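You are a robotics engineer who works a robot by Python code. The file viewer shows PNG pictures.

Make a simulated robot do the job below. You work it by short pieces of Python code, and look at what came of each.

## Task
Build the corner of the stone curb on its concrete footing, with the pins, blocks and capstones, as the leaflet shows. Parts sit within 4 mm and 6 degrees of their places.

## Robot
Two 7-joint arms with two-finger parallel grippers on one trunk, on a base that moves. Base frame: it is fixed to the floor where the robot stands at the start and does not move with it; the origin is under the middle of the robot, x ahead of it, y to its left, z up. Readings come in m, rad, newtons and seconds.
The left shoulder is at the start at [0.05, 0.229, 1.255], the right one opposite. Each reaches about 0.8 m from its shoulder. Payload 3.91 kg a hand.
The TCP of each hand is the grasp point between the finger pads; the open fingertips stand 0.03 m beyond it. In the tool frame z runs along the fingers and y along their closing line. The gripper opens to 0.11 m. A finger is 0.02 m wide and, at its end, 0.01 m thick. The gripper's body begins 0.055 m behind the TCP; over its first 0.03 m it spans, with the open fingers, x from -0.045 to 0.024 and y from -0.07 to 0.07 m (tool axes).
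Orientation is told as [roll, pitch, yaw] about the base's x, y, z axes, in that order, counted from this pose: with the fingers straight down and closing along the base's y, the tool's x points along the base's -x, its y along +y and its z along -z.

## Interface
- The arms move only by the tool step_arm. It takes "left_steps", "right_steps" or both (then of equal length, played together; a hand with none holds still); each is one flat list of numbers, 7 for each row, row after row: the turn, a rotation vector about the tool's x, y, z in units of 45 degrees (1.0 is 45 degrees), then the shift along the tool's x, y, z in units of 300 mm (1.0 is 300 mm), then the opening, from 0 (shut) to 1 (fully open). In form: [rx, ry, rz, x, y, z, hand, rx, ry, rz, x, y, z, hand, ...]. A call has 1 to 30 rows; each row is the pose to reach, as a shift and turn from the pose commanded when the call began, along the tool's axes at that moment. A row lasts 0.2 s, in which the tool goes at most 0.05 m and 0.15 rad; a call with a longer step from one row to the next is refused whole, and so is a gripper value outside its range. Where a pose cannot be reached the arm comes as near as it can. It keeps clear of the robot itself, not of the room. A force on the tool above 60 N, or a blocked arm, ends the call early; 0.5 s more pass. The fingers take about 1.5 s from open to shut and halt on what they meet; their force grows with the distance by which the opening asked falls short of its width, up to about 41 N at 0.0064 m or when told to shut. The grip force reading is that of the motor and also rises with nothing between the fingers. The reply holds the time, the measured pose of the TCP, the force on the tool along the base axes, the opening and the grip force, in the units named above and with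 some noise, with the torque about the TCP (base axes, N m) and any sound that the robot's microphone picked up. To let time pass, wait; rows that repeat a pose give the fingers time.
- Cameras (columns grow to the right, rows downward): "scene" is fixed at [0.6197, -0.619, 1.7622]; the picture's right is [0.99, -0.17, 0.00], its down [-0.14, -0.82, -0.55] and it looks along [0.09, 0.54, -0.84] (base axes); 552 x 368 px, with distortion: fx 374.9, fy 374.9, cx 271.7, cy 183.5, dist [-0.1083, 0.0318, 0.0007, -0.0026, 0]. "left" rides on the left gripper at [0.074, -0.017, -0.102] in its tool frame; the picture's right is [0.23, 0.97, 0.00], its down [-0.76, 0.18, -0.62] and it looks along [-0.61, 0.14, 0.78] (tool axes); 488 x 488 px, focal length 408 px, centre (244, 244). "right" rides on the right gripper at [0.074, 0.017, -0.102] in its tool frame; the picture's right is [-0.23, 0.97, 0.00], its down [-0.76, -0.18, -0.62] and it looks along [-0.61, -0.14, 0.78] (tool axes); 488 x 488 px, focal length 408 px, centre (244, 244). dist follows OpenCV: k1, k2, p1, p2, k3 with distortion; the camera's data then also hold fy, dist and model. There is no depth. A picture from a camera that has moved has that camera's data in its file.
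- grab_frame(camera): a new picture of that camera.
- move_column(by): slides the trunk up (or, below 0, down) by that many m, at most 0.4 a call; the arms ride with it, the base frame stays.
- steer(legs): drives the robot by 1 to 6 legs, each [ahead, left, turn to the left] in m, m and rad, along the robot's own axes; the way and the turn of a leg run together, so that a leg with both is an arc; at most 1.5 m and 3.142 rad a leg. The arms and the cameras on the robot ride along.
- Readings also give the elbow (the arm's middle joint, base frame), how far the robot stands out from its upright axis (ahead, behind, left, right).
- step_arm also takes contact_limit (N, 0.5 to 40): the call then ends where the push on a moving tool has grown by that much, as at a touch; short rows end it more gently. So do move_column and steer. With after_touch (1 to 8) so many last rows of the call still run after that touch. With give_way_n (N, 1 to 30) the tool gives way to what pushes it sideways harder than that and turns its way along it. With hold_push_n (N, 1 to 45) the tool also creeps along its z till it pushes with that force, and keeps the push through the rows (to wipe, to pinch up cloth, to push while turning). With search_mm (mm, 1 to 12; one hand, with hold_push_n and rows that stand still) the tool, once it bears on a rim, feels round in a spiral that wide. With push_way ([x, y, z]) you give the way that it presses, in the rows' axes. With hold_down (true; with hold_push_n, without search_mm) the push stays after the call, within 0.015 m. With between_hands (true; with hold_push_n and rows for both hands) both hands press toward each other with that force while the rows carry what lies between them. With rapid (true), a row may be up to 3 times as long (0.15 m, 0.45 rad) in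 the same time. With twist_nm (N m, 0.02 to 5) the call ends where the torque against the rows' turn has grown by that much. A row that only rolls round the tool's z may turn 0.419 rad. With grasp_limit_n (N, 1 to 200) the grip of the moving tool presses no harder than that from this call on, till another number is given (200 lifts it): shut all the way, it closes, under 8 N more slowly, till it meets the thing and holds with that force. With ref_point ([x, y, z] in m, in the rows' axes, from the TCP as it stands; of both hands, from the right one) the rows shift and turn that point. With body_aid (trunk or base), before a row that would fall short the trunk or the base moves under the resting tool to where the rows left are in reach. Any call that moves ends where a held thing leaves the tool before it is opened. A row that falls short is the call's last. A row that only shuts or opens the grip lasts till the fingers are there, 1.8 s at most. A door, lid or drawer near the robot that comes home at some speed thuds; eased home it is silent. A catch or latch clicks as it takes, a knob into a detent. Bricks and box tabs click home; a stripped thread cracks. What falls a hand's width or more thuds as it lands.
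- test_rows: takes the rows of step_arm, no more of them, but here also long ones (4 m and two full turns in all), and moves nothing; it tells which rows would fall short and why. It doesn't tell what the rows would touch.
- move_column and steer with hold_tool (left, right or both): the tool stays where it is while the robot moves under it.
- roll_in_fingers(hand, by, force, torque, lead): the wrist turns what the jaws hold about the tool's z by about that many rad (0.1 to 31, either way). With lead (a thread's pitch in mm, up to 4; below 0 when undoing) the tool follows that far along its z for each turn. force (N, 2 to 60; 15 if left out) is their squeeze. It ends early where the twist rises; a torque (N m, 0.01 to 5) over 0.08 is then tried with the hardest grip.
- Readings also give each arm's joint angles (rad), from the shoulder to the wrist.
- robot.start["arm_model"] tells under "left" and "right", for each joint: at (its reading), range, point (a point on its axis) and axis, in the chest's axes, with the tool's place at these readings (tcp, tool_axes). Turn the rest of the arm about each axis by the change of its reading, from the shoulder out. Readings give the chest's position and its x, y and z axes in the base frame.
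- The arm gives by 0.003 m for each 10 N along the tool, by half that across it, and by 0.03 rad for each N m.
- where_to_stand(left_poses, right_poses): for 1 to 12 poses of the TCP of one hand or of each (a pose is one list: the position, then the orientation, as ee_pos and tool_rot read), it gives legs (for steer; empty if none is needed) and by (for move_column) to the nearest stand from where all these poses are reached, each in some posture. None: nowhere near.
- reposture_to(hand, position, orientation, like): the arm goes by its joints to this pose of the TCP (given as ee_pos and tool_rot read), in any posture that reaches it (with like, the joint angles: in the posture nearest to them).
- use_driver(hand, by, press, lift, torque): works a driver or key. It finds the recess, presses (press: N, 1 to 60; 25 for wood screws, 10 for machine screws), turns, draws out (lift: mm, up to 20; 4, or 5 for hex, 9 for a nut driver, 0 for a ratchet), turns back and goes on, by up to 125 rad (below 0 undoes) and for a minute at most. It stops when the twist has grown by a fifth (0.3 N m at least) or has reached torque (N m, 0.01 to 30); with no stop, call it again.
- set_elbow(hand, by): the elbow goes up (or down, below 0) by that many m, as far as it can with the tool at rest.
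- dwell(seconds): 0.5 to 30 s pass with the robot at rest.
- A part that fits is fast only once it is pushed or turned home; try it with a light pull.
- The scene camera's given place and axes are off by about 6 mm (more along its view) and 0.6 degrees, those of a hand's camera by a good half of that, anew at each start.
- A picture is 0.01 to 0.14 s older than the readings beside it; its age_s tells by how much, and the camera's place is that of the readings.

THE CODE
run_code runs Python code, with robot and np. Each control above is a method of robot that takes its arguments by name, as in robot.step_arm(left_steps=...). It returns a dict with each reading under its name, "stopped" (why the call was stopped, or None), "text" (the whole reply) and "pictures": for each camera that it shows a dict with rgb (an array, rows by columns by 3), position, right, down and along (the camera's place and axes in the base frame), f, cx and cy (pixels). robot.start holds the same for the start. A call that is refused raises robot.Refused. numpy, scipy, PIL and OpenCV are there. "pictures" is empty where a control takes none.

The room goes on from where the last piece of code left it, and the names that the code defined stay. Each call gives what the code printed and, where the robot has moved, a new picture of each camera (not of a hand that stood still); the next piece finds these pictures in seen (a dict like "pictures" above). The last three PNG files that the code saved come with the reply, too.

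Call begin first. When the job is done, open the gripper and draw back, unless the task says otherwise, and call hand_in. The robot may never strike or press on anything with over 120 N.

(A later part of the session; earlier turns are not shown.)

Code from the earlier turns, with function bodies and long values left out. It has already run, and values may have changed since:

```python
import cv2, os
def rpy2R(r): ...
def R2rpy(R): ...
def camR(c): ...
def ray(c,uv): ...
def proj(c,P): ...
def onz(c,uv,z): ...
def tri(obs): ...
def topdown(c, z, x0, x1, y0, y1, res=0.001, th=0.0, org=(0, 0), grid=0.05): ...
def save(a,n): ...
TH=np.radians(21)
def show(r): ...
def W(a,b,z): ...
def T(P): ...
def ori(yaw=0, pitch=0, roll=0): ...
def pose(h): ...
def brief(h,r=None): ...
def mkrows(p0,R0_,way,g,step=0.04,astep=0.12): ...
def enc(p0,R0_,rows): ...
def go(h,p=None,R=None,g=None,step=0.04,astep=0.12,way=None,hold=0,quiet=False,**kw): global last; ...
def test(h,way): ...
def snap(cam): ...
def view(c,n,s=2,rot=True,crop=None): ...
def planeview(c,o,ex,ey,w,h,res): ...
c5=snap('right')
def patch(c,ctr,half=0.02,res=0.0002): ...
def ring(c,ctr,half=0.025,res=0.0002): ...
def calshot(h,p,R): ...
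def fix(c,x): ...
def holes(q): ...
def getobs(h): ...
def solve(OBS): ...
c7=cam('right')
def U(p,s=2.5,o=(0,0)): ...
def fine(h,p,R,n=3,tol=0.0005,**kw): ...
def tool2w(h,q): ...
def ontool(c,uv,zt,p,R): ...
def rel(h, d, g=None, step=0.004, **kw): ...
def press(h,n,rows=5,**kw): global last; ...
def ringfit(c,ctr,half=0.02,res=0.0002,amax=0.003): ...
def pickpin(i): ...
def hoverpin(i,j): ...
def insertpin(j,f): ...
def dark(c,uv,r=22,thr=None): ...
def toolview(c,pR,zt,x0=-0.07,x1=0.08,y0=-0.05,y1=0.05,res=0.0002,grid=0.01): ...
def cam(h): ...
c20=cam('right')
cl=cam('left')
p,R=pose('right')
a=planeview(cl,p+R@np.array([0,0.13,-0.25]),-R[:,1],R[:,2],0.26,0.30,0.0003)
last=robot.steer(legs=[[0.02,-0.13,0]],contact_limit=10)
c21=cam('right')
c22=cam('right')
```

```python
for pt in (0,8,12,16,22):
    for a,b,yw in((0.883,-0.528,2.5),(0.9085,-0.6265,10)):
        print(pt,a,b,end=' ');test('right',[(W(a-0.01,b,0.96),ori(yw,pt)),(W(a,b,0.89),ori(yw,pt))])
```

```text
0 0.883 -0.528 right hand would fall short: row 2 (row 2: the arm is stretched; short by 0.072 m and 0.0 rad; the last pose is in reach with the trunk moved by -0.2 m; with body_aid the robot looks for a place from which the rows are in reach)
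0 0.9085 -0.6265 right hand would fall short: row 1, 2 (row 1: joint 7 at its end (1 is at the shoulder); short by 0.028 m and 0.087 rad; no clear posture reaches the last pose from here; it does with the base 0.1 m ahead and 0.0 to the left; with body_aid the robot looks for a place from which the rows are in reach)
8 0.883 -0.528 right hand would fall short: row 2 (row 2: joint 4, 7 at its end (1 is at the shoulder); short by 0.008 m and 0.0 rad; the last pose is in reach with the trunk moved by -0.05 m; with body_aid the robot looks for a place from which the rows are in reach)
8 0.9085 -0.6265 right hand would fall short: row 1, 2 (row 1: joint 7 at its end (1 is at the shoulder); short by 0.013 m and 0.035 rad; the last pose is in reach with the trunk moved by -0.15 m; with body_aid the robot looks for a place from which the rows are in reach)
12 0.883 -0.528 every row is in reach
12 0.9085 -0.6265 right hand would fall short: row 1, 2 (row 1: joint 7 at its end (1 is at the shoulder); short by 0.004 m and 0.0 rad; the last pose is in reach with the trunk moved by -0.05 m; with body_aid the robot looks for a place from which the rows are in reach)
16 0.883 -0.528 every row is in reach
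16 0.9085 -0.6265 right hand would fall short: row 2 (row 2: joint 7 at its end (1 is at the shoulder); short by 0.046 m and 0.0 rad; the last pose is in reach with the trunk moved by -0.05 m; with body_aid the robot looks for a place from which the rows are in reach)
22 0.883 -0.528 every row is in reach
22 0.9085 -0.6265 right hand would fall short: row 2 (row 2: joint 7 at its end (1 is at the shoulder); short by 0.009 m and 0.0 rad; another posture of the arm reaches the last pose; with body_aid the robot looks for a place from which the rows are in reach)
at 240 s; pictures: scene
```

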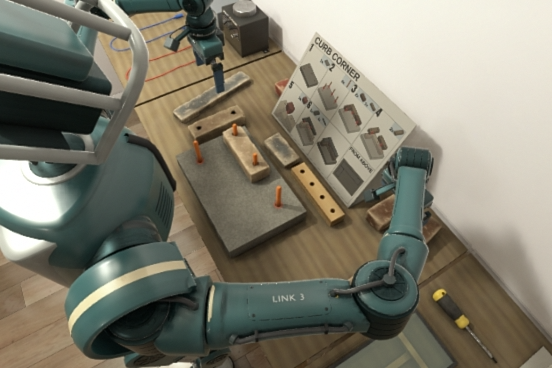

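```python
print(last['right_joint angles'],last['right_elbow'],last['trunk travel left (down, up)'])
for pt in (22,26,30,35):
    for a,b,yw in((0.9035,-0.6275,10),(0.895,-0.629,10)):
        print(pt,a,b,end=' ');test('right',[(W(a-0.02,b,0.96),ori(yw,pt)),(W(a,b,0.89),ori(yw,pt))])
```

```text
[1.576, 0.522, -1.791, 1.232, -1.674, 1.173, -2.386] [0.7869, -0.4992, 1.2656] [-0.488, 0.015]
22 0.9035 -0.6275 every row is in reach
22 0.895 -0.629 every row is in reach
26 0.9035 -0.6275 every row is in reach
26 0.895 -0.629 every row is in reach
30 0.9035 -0.6275 every row is in reach
30 0.895 -0.629 every row is in reach
35 0.9035 -0.6275 every row is in reach
35 0.895 -0.629 every row is in reach
at 240 s; pictures: scene
```

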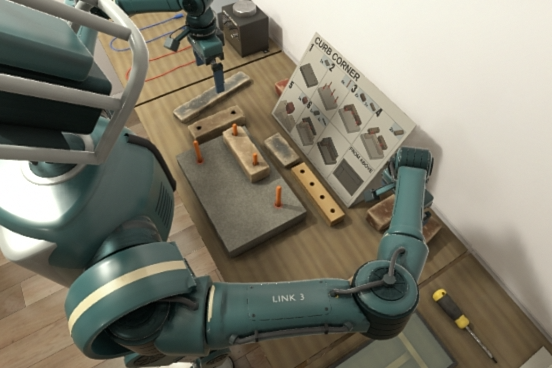

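```python
Rs1=ori(2.5,15);g1=np.array([0.879,-0.5283])
test('right',[(W(g1[0]-0.015,g1[1],0.96),Rs1),(W(*g1,0.89),Rs1),(W(g1[0]-0.01,g1[1],0.93),Rs1),(W(0.70,-0.54,1.06),Rs1),(W(0.626,-0.335,1.05),ori(-90,15)),(W(0.626,-0.335,0.935),ori(-90,15))])
go('right',W(0.80,-0.535,0.99),Rs1,g=0.72)
fine('right',W(0.82,-0.531,0.96),Rs1,tol=0.002)
c23=cam('right');view(c23,'a.png',2.5,False,crop=(0,0,488,340))
save(topdown(c23,0.895,0.78,1.0,-0.70,-0.43,0.00025,TH,grid=0.01),'c.png')
# leaflet's right edge from two views
print(T(tri([(c5,(177,88)),(c7,U((455,487))),(c20,U((427,622)))])[0]))
```

```text
every row is in reach
right t 240.7 p [ 0.8005 -0.5348  0.9873] yaw 2.5 pitch 15.4 roll -0.0 F [ 0.1 -0.9  0.4] M [-0.04  0.01 -0.01] gap 0.0791 gf 0.2 stop None
right t 242.7 p [ 0.8203 -0.53    0.9603] yaw 2.5 pitch 15.1 roll 0.1 F [-0.4  0.3  1.2] M [ 0.01 -0.01 -0.01] gap 0.0791 gf 0.0 stop None
[ 0.8017 -0.4555  0.8542]
at 243 s; pictures: scene, right, a.png, c.png
```

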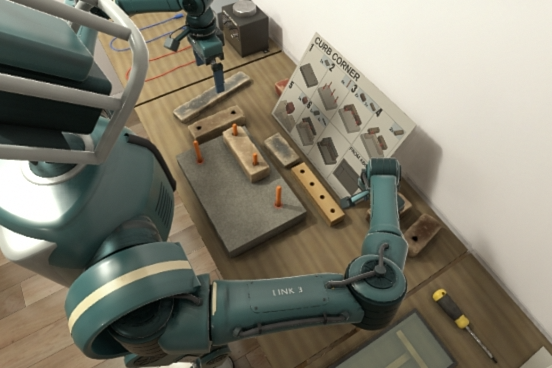

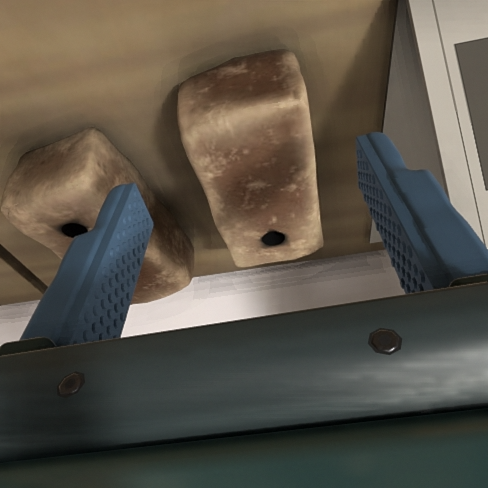

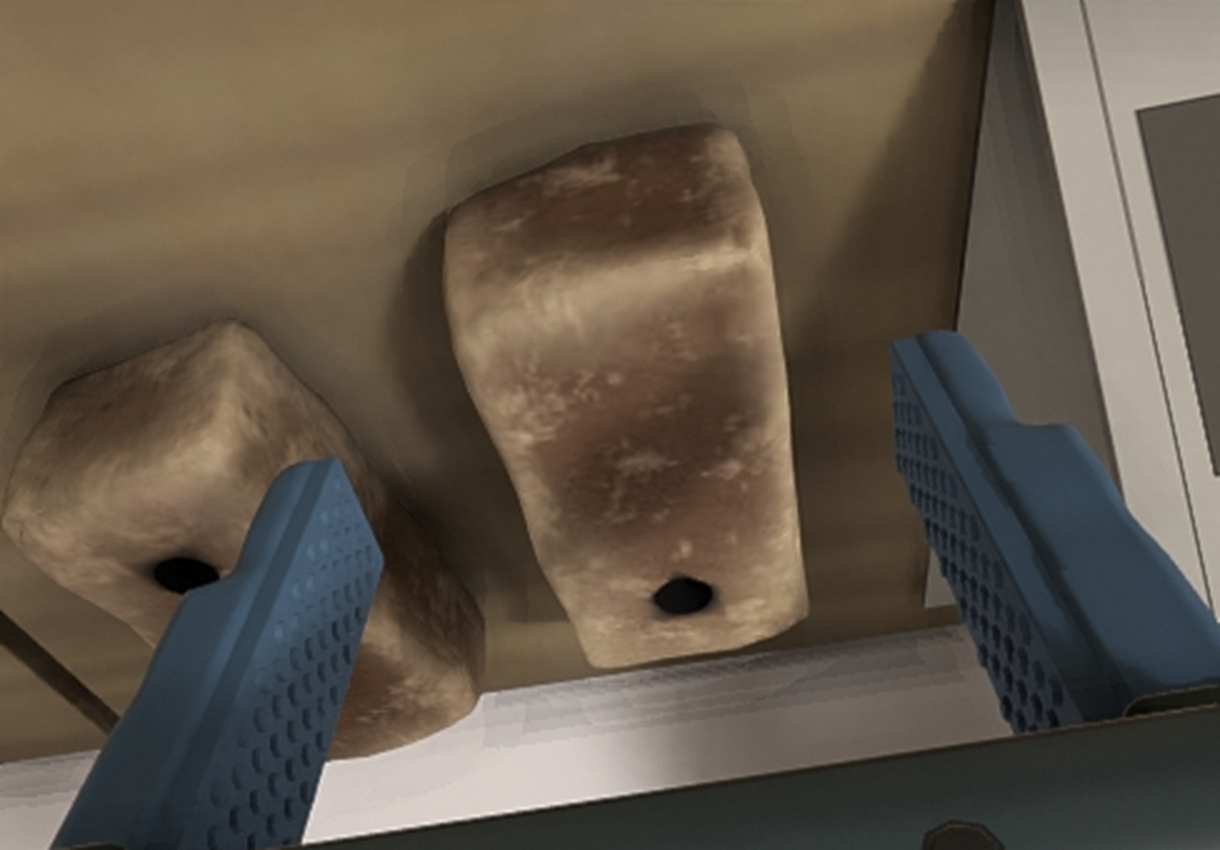

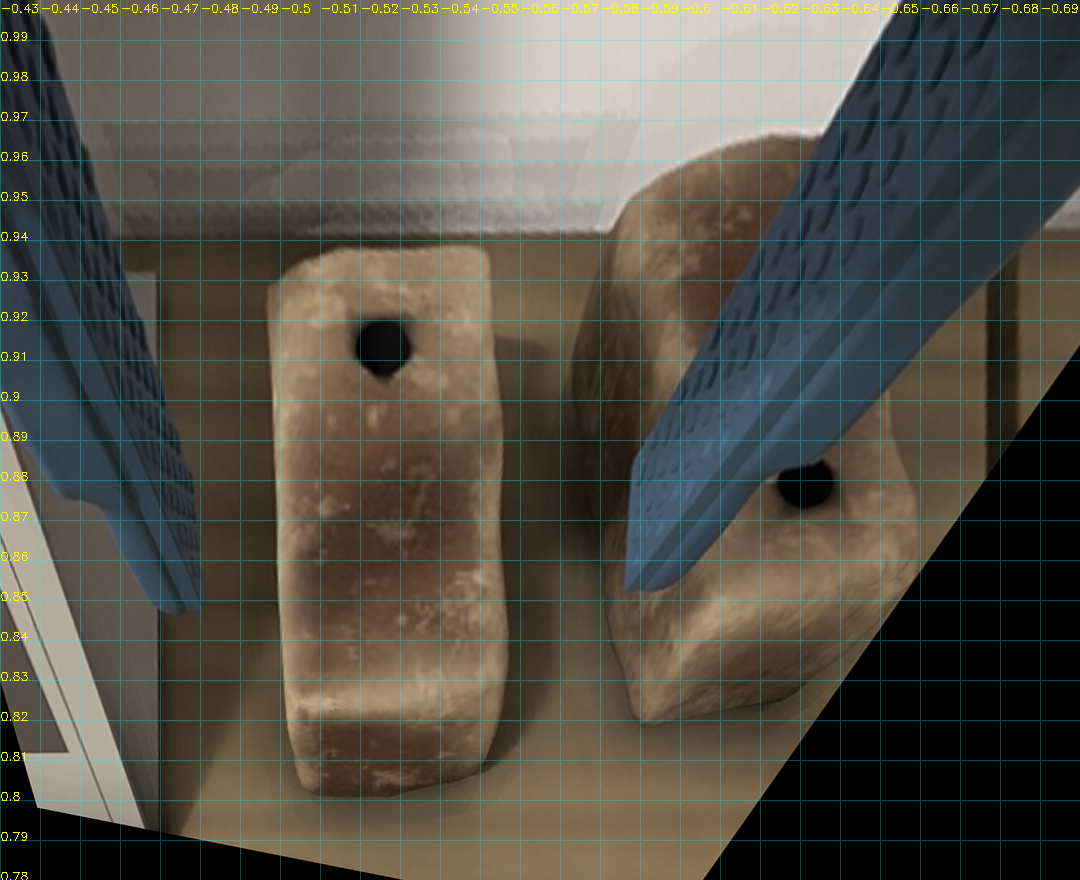

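```python
go('right',W(g1[0]-0.012,g1[1]-0.0005,0.945),Rs1,step=0.012,contact_limit=4)
assert not last['stopped']
go('right',W(*g1,0.892),Rs1,step=0.012,contact_limit=4)
assert not last['stopped']
ca=cam('right')
go('right',g=0.0,hold=2)
rel('right',(-0.005,0,0.025),step=0.008)
last=robot.dwell(seconds=0.6);brief('right')
cb=cam('right')
def heldview(c,pR0,z,ctr,half=(0.075,0.05),res=0.0002):
    # picture c as if the tool stood at pR0 again
    p,R=c['pR'];p0,R0_=pR0;M=R0_@R.T;d=dict(c)
    d['position']=p0+M@(c['position']-p);d['right'],d['down'],d['along']=[M@c[k] for k in('right','down','along')]
    return d,topdown(d,z,ctr[0]-half[0],ctr[0]+half[0],ctr[1]-half[1],ctr[1]+half[1],res,TH,grid=0.01)
save(np.hstack([heldview(c,ca['pR'],0.895,(0.88,-0.53))[1] for c in(ca,cb)]),'a.png')
```

```text
right t 245.1 p [ 0.8696 -0.528   0.9453] yaw 2.5 pitch 15.0 roll 0.1 F [ 0.6  0.7 -1. ] M [ 0.04 -0.    0.  ] gap 0.0791 gf 0.0 stop None
right t 247.8 p [ 0.8795 -0.5304  0.8916] yaw 2.5 pitch 15.0 roll 0.1 F [-0.6 -0.8  0.2] M [-0.01  0.06  0.01] gap 0.0791 gf 0.0 stop None
right t 248.9 p [ 0.8792 -0.5308  0.8931] yaw 2.6 pitch 15.0 roll -0.1 F [1.  3.1 0.9] M [-0.08  0.4  -0.06] gap 0.0583 gf 40.8 stop None
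right t 250.2 p [ 0.8725 -0.5317  0.9165] yaw 2.6 pitch 14.8 roll -0.1 F [-0.3  0.6 -6.9] M [-0.02 -0.02  0.03] gap 0.0583 gf 40.9 stop None
right t 250.8 p [ 0.8726 -0.5318  0.9163] yaw 2.6 pitch 14.8 roll -0.1 F [-0.2 -1.  -6.3] M [-0.01 -0.01  0.01] gap 0.0583 gf 41.1 stop None
at 251 s; pictures: scene, right, a.png
```

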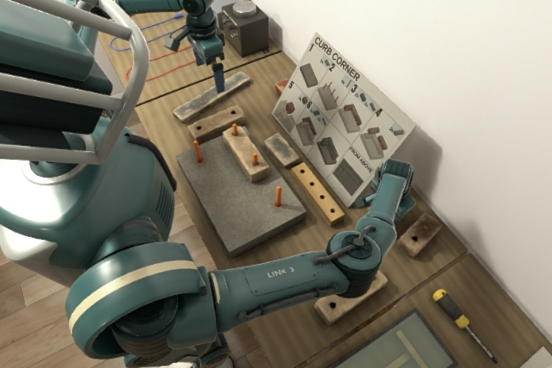

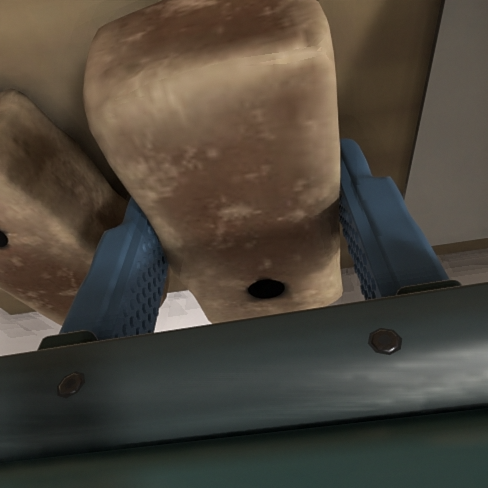

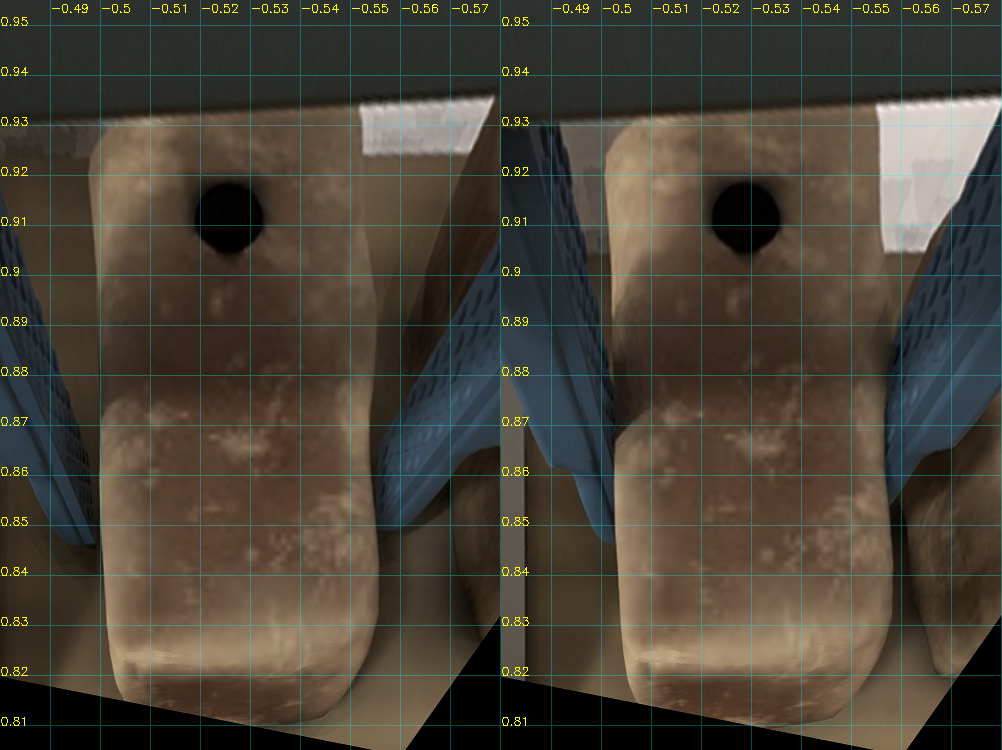

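```python
go('right',way=[(W(0.84,-0.535,0.95),Rs1),(W(0.76,-0.545,1.02),Rs1),(W(0.70,-0.53,1.06),Rs1),(W(0.63,-0.43,1.06),ori(-50,15)),(W(0.572,-0.39,1.06),ori(-90,15))],step=0.02,astep=0.08)
fine('right',W(0.572,-0.39,1.045),ori(-90,15),tol=0.0015)
c24=cam('right');view(c24,'a.png',2.5,False,crop=(0,0,488,340))
print(proj(c24,W(0.626,-0.3668,0.981))*2.5)
```

```text
right t 258.7 p [ 0.5748 -0.3882  1.06  ] yaw -90.2 pitch 14.9 roll 0.3 F [-0.5  0.1 -6.6] M [ 0.03 -0.01  0.01] gap 0.0583 gf 40.6 stop None
right t 260.6 p [ 0.5726 -0.3908  1.045 ] yaw -90.4 pitch 14.9 roll 0.1 F [ 0.2 -0.5 -7. ] M [ 0.03  0.01 -0.01] gap 0.0583 gf 41.1 stop None
[[918.2976  26.635 ]]
at 261 s; pictures: scene, right, a.png
```

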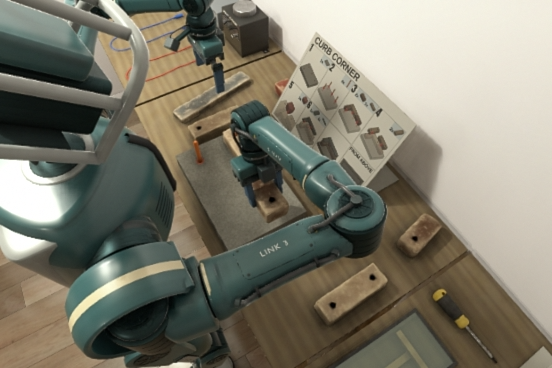

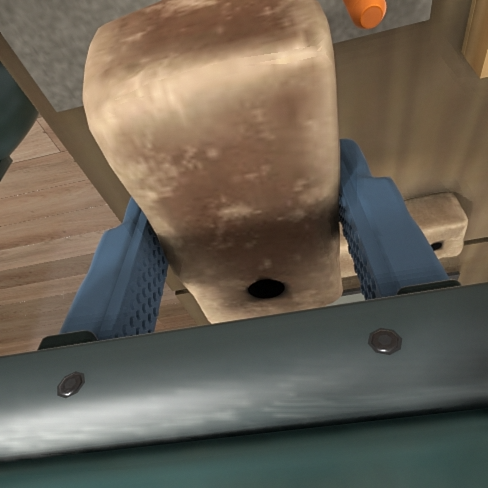

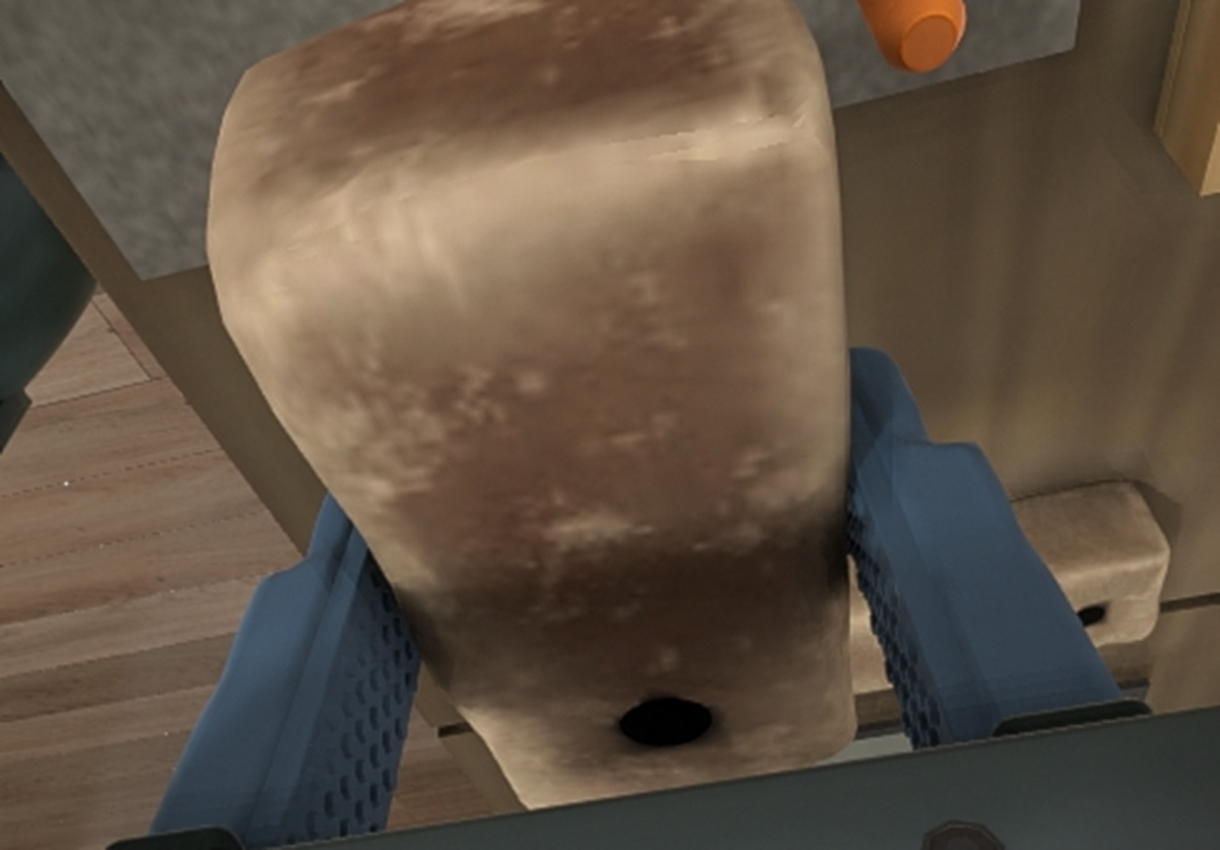

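```python
print(T(onz(c24,U((928,42)),0.981)))
Rg=ori(-90,15);tg=(0.6268,-0.334)
fine('right',W(*tg,1.045),Rg,tol=0.001)
fine('right',W(*tg,1.033),Rg,tol=0.001,step=0.005)
go('right',W(*tg,1.0),Rg,step=0.003,contact_limit=4)
```

```text
[ 0.6272 -0.369   0.981 ]
right t 262.7 p [ 0.6273 -0.3341  1.0463] yaw -89.9 pitch 14.8 roll -0.1 F [-0.7  0.1 -6. ] M [ 0.02 -0.01  0.02] gap 0.0583 gf 40.8 stop None
right t 264.3 p [ 0.6266 -0.3339  1.0324] yaw -89.9 pitch 14.8 roll -0.1 F [-0.1 -0.5 -7.3] M [ 0.05 -0.01 -0.01] gap 0.0583 gf 40.9 stop None
right t 266.9 p [ 0.6276 -0.3326  0.9982] yaw -90.0 pitch 15.2 roll 0.2 F [ 0.4  0.1 -7. ] M [ 0.02 -0.01 -0.01] gap 0.0583 gf 41.4 stop None
at 267 s; pictures: scene, right
```

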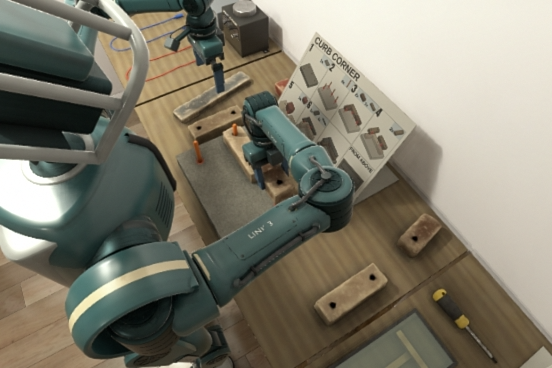

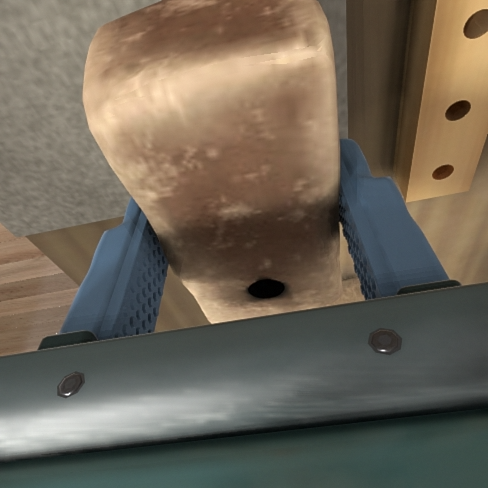

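```python
go('right',W(0.6268,-0.3345,0.985),Rg,step=0.004,contact_limit=5)
go('right',W(0.6268,-0.3345,0.925),Rg,step=0.004,contact_limit=6)
last=robot.dwell(seconds=0.6);brief('right')
```

```text
right t 268.0 p [ 0.6262 -0.3354  0.984 ] yaw -90.2 pitch 15.3 roll 0.2 F [-1.3  0.9 -6.7] M [ 0.01 -0.    0.01] gap 0.0583 gf 40.7 stop None
right t 271.5 p [ 0.627  -0.3322  0.937 ] yaw -89.9 pitch 15.1 roll -0.1 F [ 0.7  0.5 -6.6] M [-0.06 -0.04  0.02] gap 0.0583 gf 40.6 stop stopped in row 15 (right hand): the force on the tool changed by as much as was asked; the commanded pose now lies on the row's line, as far along as the tool got
right t 272.1 p [ 0.6266 -0.3343  0.9375] yaw -89.9 pitch 15.1 roll -0.2 F [ 0.  -0.8 -5.5] M [-0.01 -0.03  0.01] gap 0.0583 gf 41.3 stop None
at 272 s; pictures: scene, right
```

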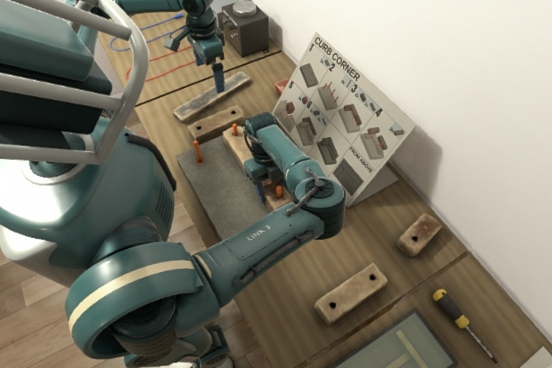

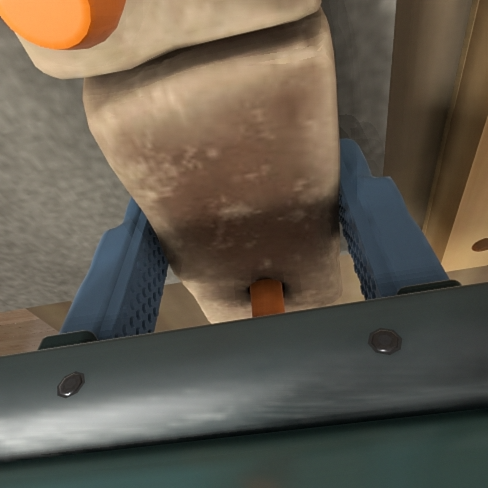

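```python
rel('right',(0,0,-0.002))
go('right',g=0.75,hold=1)
rel('right',(0,0,0.12),step=0.02)
go('right',W(0.63,-0.33,1.10),ori(-90,0),g=1.0)
c25=cam('right')
def overlay(c,z,x0=0.44,x1=0.70,y0=-0.44,y1=-0.06,res=0.0003,rects=()):
    a=topdown(c,z,x0,x1,y0,y1,res,TH,grid=0.02)
    for (ca_,cb_,la,lb) in rects:
        cv2.rectangle(a,(int((y1-cb_-lb/2)/res),int((x1-ca_-la/2)/res)),(int((y1-cb_+lb/2)/res),int((x1-ca_+la/2)/res)),(255,0,255),1)
    return a
save(overlay(c25,0.9395,rects=[(0.626,-0.1875,0.058,0.178),(0.626,-0.3375,0.058,0.118)]),'a.png')
```

```text
right t 272.6 p [ 0.6266 -0.3343  0.9374] yaw -90.0 pitch 15.1 roll -0.1 F [ 1.9 -0.2 -1.7] M [-0.31  0.11  0.08] gap 0.0583 gf 41.5 stop None
right t 274.0 p [ 0.6264 -0.3342  0.9374] yaw -89.9 pitch 15.1 roll -0.2 F [ 0.1 -0.3  0.3] M [-0.01  0.01  0.  ] gap 0.0823 gf 0.1 stop None
right t 275.7 p [ 0.6277 -0.3329  1.0532] yaw -89.9 pitch 15.1 roll -0.2 F [-0.   0.5 -0.2] M [ 0.05 -0.04  0.01] gap 0.0823 gf 0.0 stop None
right t 276.8 p [ 0.6306 -0.331   1.1041] yaw -90.1 pitch -0.1 roll 0.1 F [ 0.7 -0.5  1. ] M [-0.   -0.01  0.01] gap 0.1102 gf 0.0 stop None
at 277 s; pictures: scene, right, a.png
```

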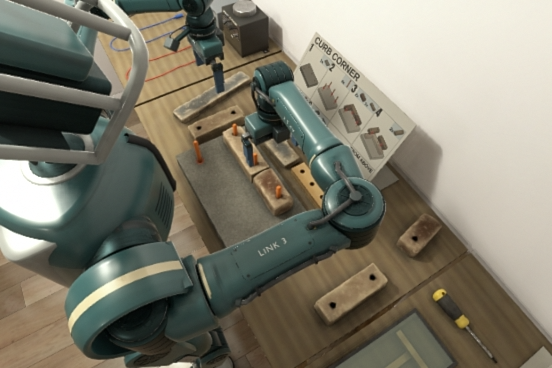

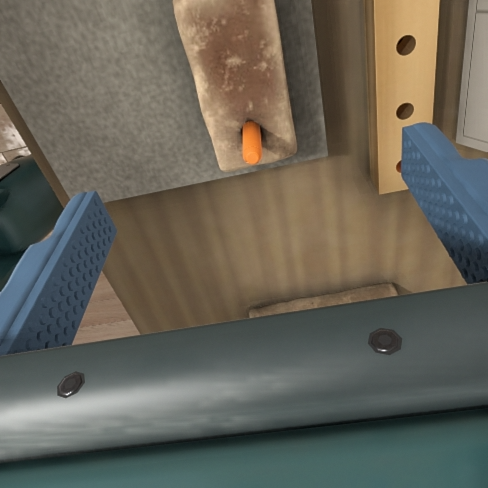

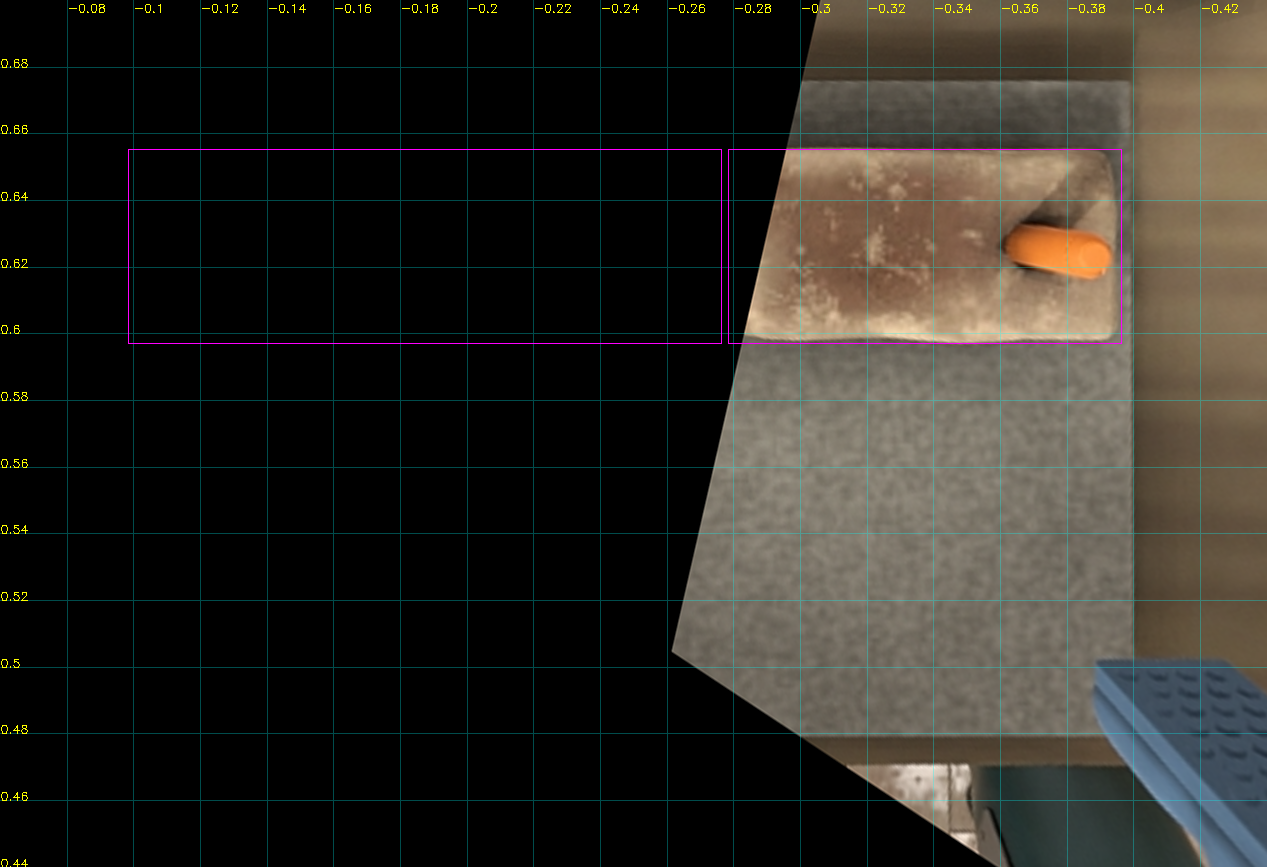

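```python
Rs2=ori(10,25);g2=np.array([0.901,-0.6285])
r=test('right',[(W(0.66,-0.5,1.10),ori(0,10)),(W(0.84,-0.639,0.99),Rs2),(W(0.88,-0.632,0.95),Rs2),(W(*g2,0.892),Rs2),(W(0.88,-0.632,0.94),Rs2),(W(0.76,-0.58,0.98),ori(0,25)),(W(0.62,-0.545,0.97),ori(0,25)),(W(0.62,-0.545,0.89),ori(0,25))])
assert 'every row' in r['text']
go('right',way=[(W(0.66,-0.5,1.10),ori(0,10)),(W(0.84,-0.639,0.99),Rs2)],g=0.76)
fine('right',W(0.86,-0.6355,0.96),Rs2,tol=0.002)
c26=cam('right')
save(topdown(c26,0.8935,0.80,1.0,-0.70,-0.55,0.00025,TH,grid=0.01),'a.png')
```

```text
every row is in reach
right t 281.5 p [ 0.8383 -0.6404  0.9839] yaw 10.1 pitch 24.8 roll -0.0 F [-0.3 -1.1  0.3] M [-0.01 -0.03 -0.01] gap 0.0842 gf 0.1 stop None
right t 283.3 p [ 0.8598 -0.634   0.9604] yaw 10.2 pitch 25.2 roll -0.3 F [-0.5  1.   0.3] M [-0.02  0.03  0.01] gap 0.0842 gf 0.1 stop None
at 283 s; pictures: scene, right, a.png
```

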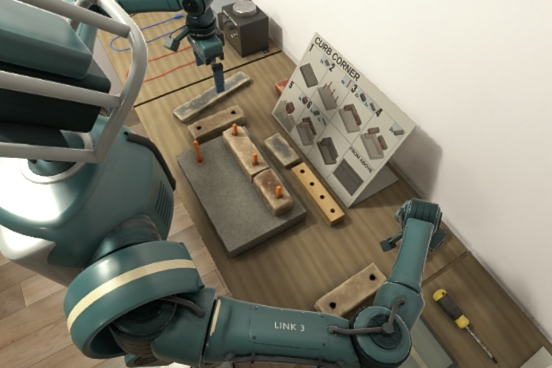

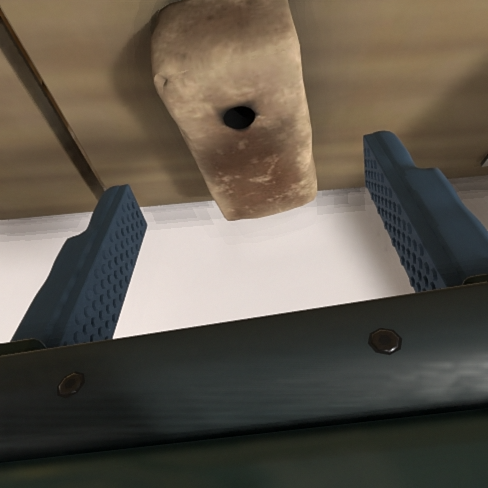

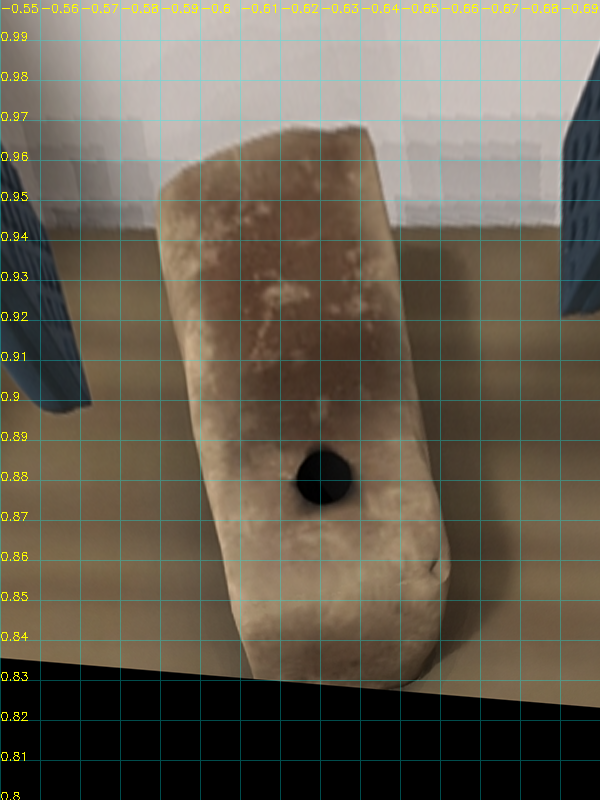

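```python
Rs2=ori(10.4,25)
go('right',W(0.885,-0.631,0.935),Rs2,step=0.012,contact_limit=4);assert not last['stopped']
go('right',W(0.901,-0.628,0.892),Rs2,step=0.012,contact_limit=4);assert not last['stopped']
go('right',g=0.0,hold=2);assert 0.055<last['right_finger_gap']<0.062
rel('right',(-0.01,0,0.03),step=0.008)
go('right',way=[(W(0.86,-0.62,0.96),Rs2),(W(0.76,-0.565,0.975),ori(0,25)),(W(0.62,-0.545,0.965),ori(0,25))],step=0.02)
fine('right',W(0.62,-0.545,0.91),ori(0,25),step=0.015,n=2,tol=0.002)
go('right',W(0.62,-0.545,0.88),ori(0,25),step=0.004,contact_limit=6)
```

```text
right t 285.2 p [ 0.886  -0.6323  0.9343] yaw 10.1 pitch 24.8 roll -0.1 F [-0.1  0.4  1.3] M [-0.   -0.03  0.  ] gap 0.0842 gf 0.1 stop None
right t 287.4 p [ 0.9015 -0.6264  0.8955] yaw 10.3 pitch 25.0 roll 0.5 F [0.1 0.3 1. ] M [-0.01  0.   -0.01] gap 0.0842 gf 0.0 stop None
right t 288.6 p [ 0.9005 -0.6273  0.8947] yaw 10.5 pitch 25.4 roll -0.0 F [-2.3 -1.9  0.1] M [ 0.04 -0.13 -0.02] gap 0.0583 gf 40.8 stop None
right t 290.0 p [ 0.8899 -0.6268  0.9234] yaw 10.5 pitch 25.0 roll 0.2 F [ 0.5 -0.2 -6.3] M [-0.05  0.05 -0.01] gap 0.0583 gf 40.6 stop None
right t 293.8 p [ 0.6193 -0.5454  0.9636] yaw 0.0 pitch 25.3 roll 0.1 F [ 0.8  0.1 -7.1] M [-0.03  0.06  0.  ] gap 0.0583 gf 41.4 stop None
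right t 295.1 p [ 0.6189 -0.5447  0.9115] yaw -0.0 pitch 25.0 roll -0.0 F [ 0.  -0.2 -6.7] M [-0.02  0.05  0.01] gap 0.0583 gf 40.6 stop None
right t 296.9 p [ 0.6212 -0.5441  0.8948] yaw -0.3 pitch 25.3 roll 0.1 F [ 0.8 -0.2 -6.7] M [ 0.05  0.   -0.08] gap 0.0583 gf 40.9 stop stopped in row 7 (right hand): the force on the tool changed by as much as was asked; the commanded pose now lies on the row's line, as far along as the tool got
at 297 s; pictures: scene, right
```

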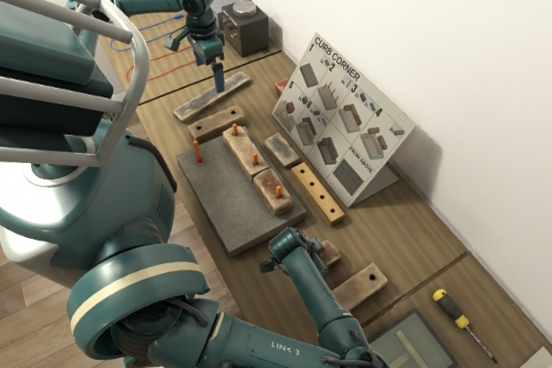

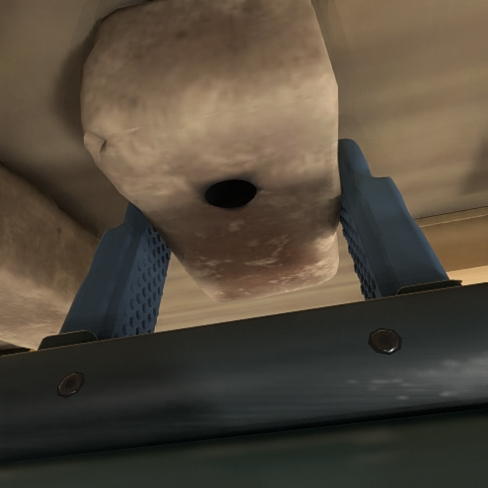

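```python
rel('right',(0,0,-0.0015),quiet=True)
go('right',g=0.78,hold=1)
go('right',way=[(W(0.62,-0.545,0.96),ori(0,25)),(W(0.63,-0.60,1.08),ori(0,0))],step=0.025)
last=robot.steer(legs=[[-0.015,0.13,0]],contact_limit=10);print(last['stopped'],T(last['chest position']),last['robot x, y, heading'])
go('right',W(0.62,-0.545,1.06),ori(0,0))
fine('right',W(0.62,-0.545,0.98),ori(0,0),tol=0.002,n=2)
c27=cam('right')
save(topdown(c27,0.894,0.54,0.72,-0.62,-0.47,0.00025,TH,grid=0.01),'a.png')
```

```text
right t 298.7 p [ 0.621  -0.5438  0.895 ] yaw -0.2 pitch 25.2 roll -0.1 F [-0.5 -0.1 -0.2] M [0.01 0.02 0.03] gap 0.0853 gf 0.2 stop None
right t 300.9 p [ 0.6336 -0.6004  1.0769] yaw 0.2 pitch -0.1 roll 0.1 F [-0.   0.4  0.1] M [-0.01  0.01  0.02] gap 0.0853 gf 0.0 stop None
None [ 0.2148 -0.2478  1.2636] [0.2895, -0.1562, 0.36]
right t 305.3 p [ 0.6197 -0.5463  1.0599] yaw 0.2 pitch -0.0 roll 0.1 F [ 0.6 -0.1  0.7] M [-0.   -0.01 -0.02] gap 0.0853 gf 0.1 stop None
right t 306.8 p [ 0.6194 -0.5459  0.9805] yaw -0.4 pitch 0.1 roll -0.1 F [ 1.  -0.2  0. ] M [ 0.    0.   -0.01] gap 0.0853 gf 0.1 stop None
at 307 s; pictures: scene, right, left, a.png
```

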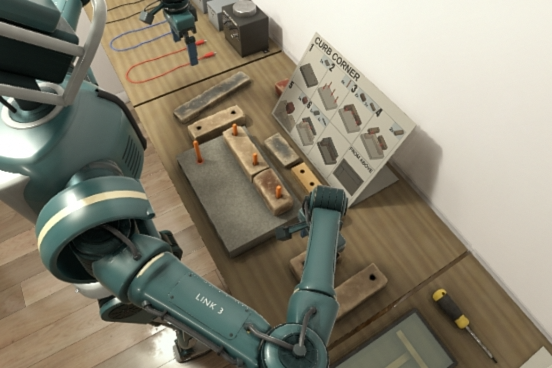

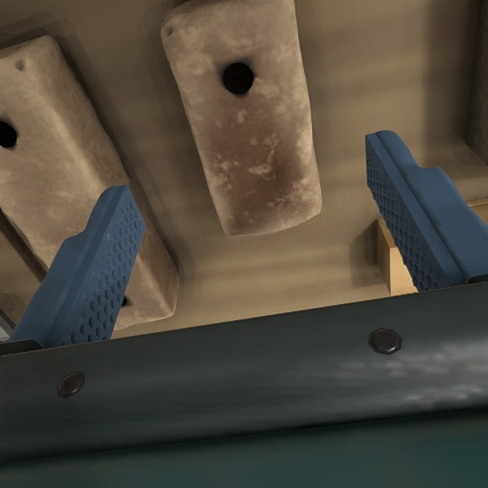

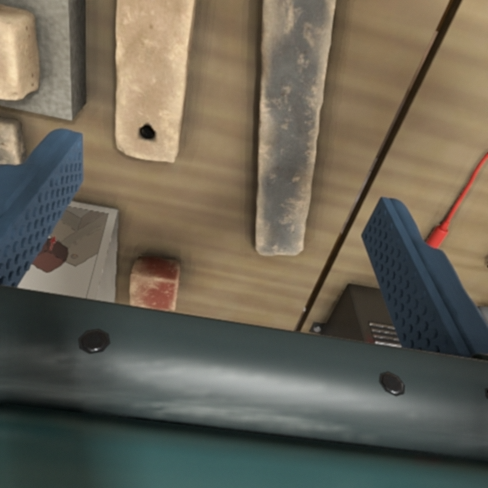

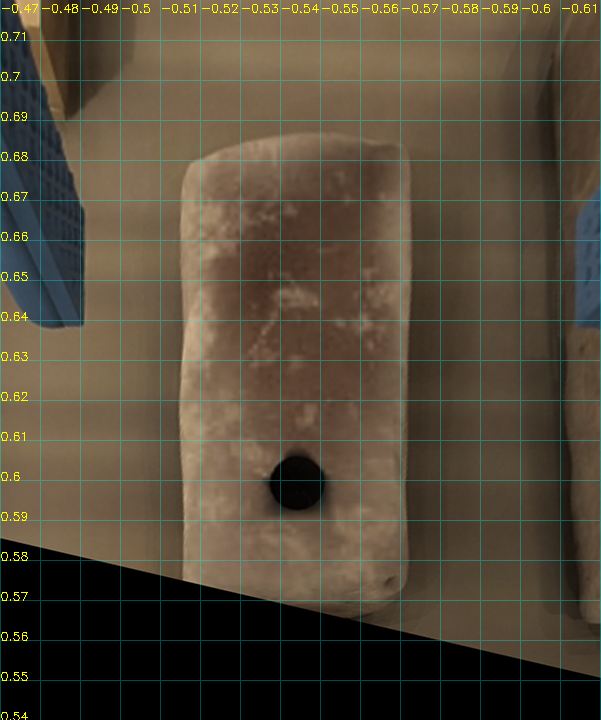

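```python
r=test('right',[(W(0.629,-0.5455,0.892),ori()),(W(0.629,-0.5455,1.06),ori()),(W(0.536,-0.19,1.06),ori()),(W(0.536,-0.128,1.05),ori()),(W(0.536,-0.128,0.935),ori())])
assert 'every row' in r['text']
fine('right',W(0.629,-0.5455,0.94),ori(-0.2),tol=0.0015,n=2,step=0.02)
go('right',W(0.629,-0.5455,0.892),ori(-0.2),step=0.012,contact_limit=4);assert not last['stopped']
ca=cam('right')
go('right',g=0.0,hold=2);assert 0.055<last['right_finger_gap']<0.062
rel('right',(0,0,0.03),step=0.008)
cb=cam('right')
save(np.hstack([heldview(c,ca['pR'],0.894,(0.62,-0.545))[1] for c in(ca,cb)]),'a.png');print(T(ca['pR'][0]))
go('right',way=[(W(0.629,-0.5455,1.065),ori()),(W(0.54,-0.40,1.065),ori()),(W(0.525,-0.185,1.06),ori())],step=0.025)
fine('right',W(0.525,-0.185,1.045),ori(),tol=0.0015,n=2)
c28=cam('right');view(c28,'b.png',2.5,False,crop=(0,0,488,340))
print(proj(c28,W(0.506,-0.1275,0.981))*2.5)
```

```text
every row is in reach
right t 308.3 p [ 0.6286 -0.5448  0.9386] yaw 0.0 pitch -0.1 roll -0.0 F [ 0.   0.9 -0.4] M [-0.02  0.01  0.  ] gap 0.0853 gf 0.0 stop None
right t 310.6 p [ 0.6311 -0.5468  0.8955] yaw 0.0 pitch -0.1 roll -0.0 F [-0.2 -0.2  0.2] M [ 0.01 -0.    0.  ] gap 0.0853 gf 0.0 stop None
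right t 312.1 p [ 0.6312 -0.5466  0.8955] yaw -0.1 pitch -0.0 roll 0.2 F [-1.7  2.7  0.7] M [-0.06 -0.3   0.09] gap 0.0581 gf 41.5 stop None
right t 313.2 p [ 0.6313 -0.5456  0.9219] yaw -0.2 pitch -0.0 roll 0.1 F [ 0.8 -0.2 -7. ] M [-0.01 -0.04  0.02] gap 0.0581 gf 40.4 stop None
[ 0.63   -0.5469  0.895 ]
right t 318.1 p [ 0.5205 -0.1859  1.0631] yaw 0.1 pitch 0.2 roll -0.1 F [-0.3  0.1 -7.6] M [ 0.02 -0.02 -0.01] gap 0.0581 gf 40.8 stop None
right t 319.2 p [ 0.5255 -0.1828  1.0447] yaw -0.0 pitch -0.5 roll 0.1 F [-0.5 -0.5 -6.2] M [ 0.01  0.02 -0.01] gap 0.0581 gf 40.9 stop None
[[935.4865 165.7403]]
at 319 s; pictures: scene, right, a.png, b.png
```

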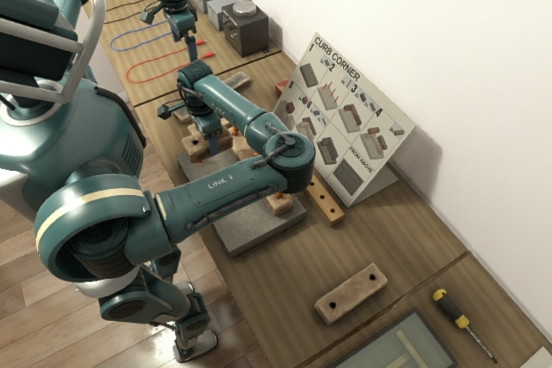

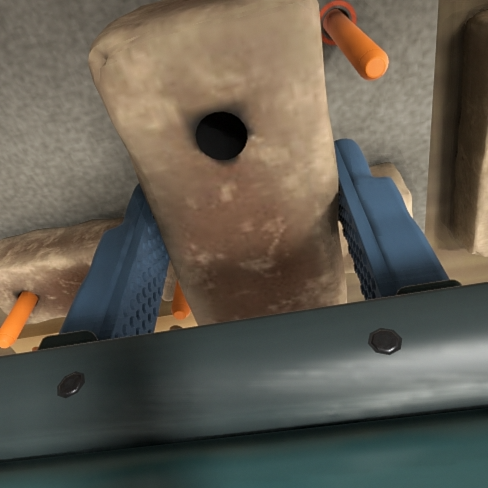

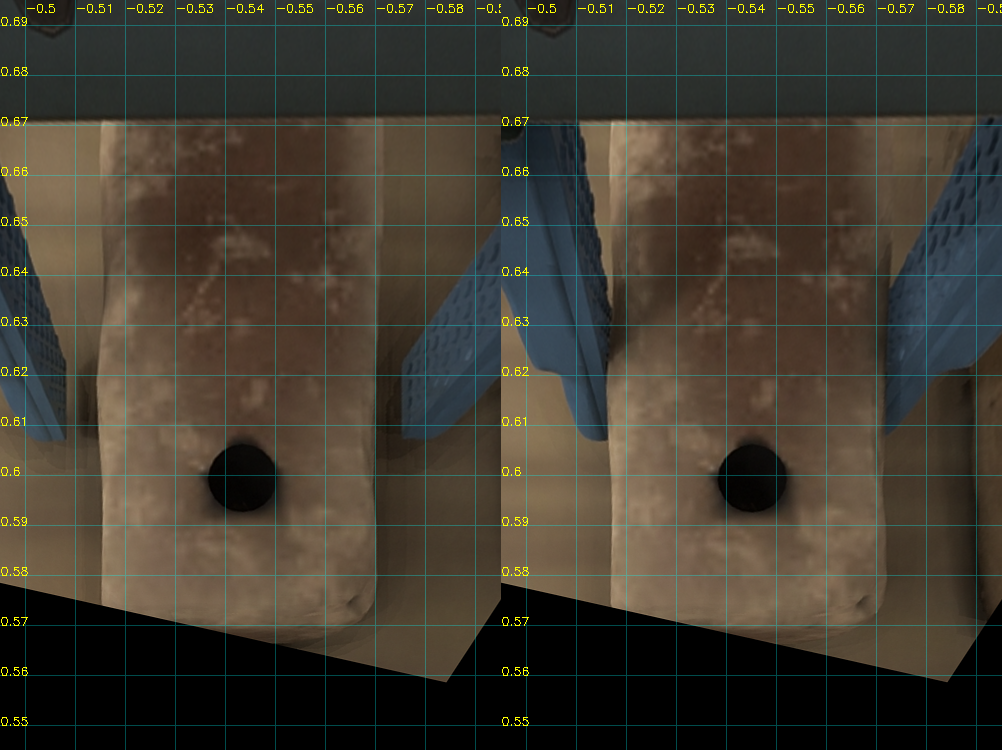

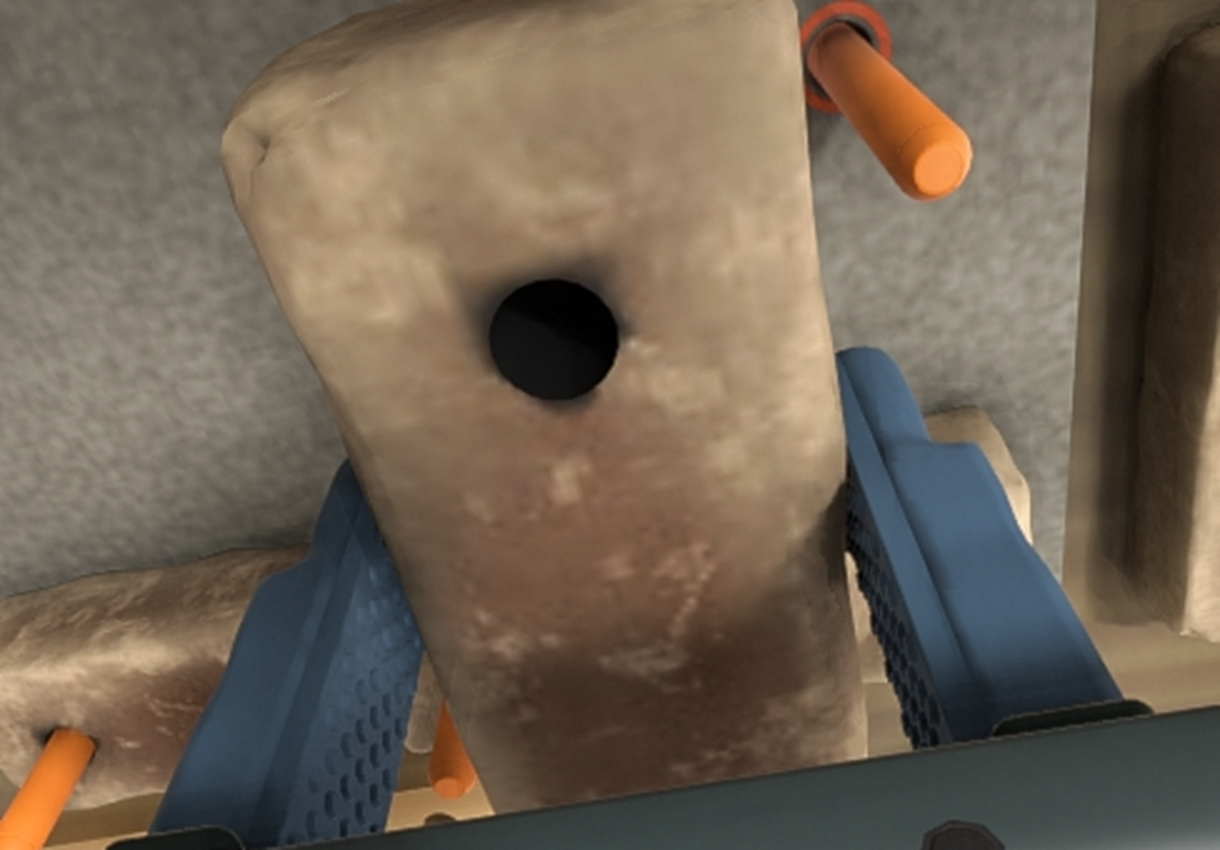

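```python
Rg=ori(0.2);tg=(0.537,-0.129)
fine('right',W(*tg,1.047),Rg,tol=0.001)
fine('right',W(*tg,1.035),Rg,tol=0.001,step=0.005)
go('right',W(*tg,1.0),Rg,step=0.003,contact_limit=4);assert not last['stopped']
go('right',W(tg[0]-0.0005,tg[1],0.988),Rg,step=0.004,contact_limit=5);assert not last['stopped']
go('right',W(tg[0]-0.0005,tg[1],0.928),Rg,step=0.004,contact_limit=6)
last=robot.dwell(seconds=0.6);brief('right')
```

```text
right t 321.6 p [ 0.5349 -0.1277  1.0483] yaw 0.1 pitch -0.1 roll 0.1 F [-1.   0.2 -6.6] M [-0.02 -0.02 -0.01] gap 0.0581 gf 41.1 stop None
right t 322.6 p [ 0.5371 -0.1292  1.0348] yaw 0.1 pitch -0.1 roll 0.1 F [-0.3 -0.1 -8.3] M [0. 0. 0.] gap 0.0581 gf 41.1 stop None
right t 325.5 p [ 0.5371 -0.1291  1.0007] yaw 0.7 pitch -0.1 roll 0.1 F [ 0.  -0.2 -7.3] M [ 0.01 -0.   -0.01] gap 0.0581 gf 40.7 stop None
right t 326.7 p [ 0.5344 -0.1274  0.9861] yaw 0.1 pitch 0.4 roll -0.1 F [-0.5 -0.1 -7.6] M [-0.02 -0.02  0.  ] gap 0.0581 gf 41.0 stop None
right t 330.1 p [ 0.5375 -0.1284  0.9391] yaw 0.1 pitch 0.1 roll -0.1 F [ 0.5  0.2 -5. ] M [-0.05 -0.09 -0.01] gap 0.0581 gf 40.8 stop stopped in row 14 (right hand): the force on the tool changed by as much as was asked; the commanded pose now lies on the row's line, as far along as the tool got
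right t 330.6 p [ 0.5375 -0.1283  0.9391] yaw 0.1 pitch 0.1 roll -0.1 F [-0.7  0.2 -6.4] M [-0.01 -0.05 -0.03] gap 0.0581 gf 41.2 stop None
at 331 s; pictures: scene, right
```

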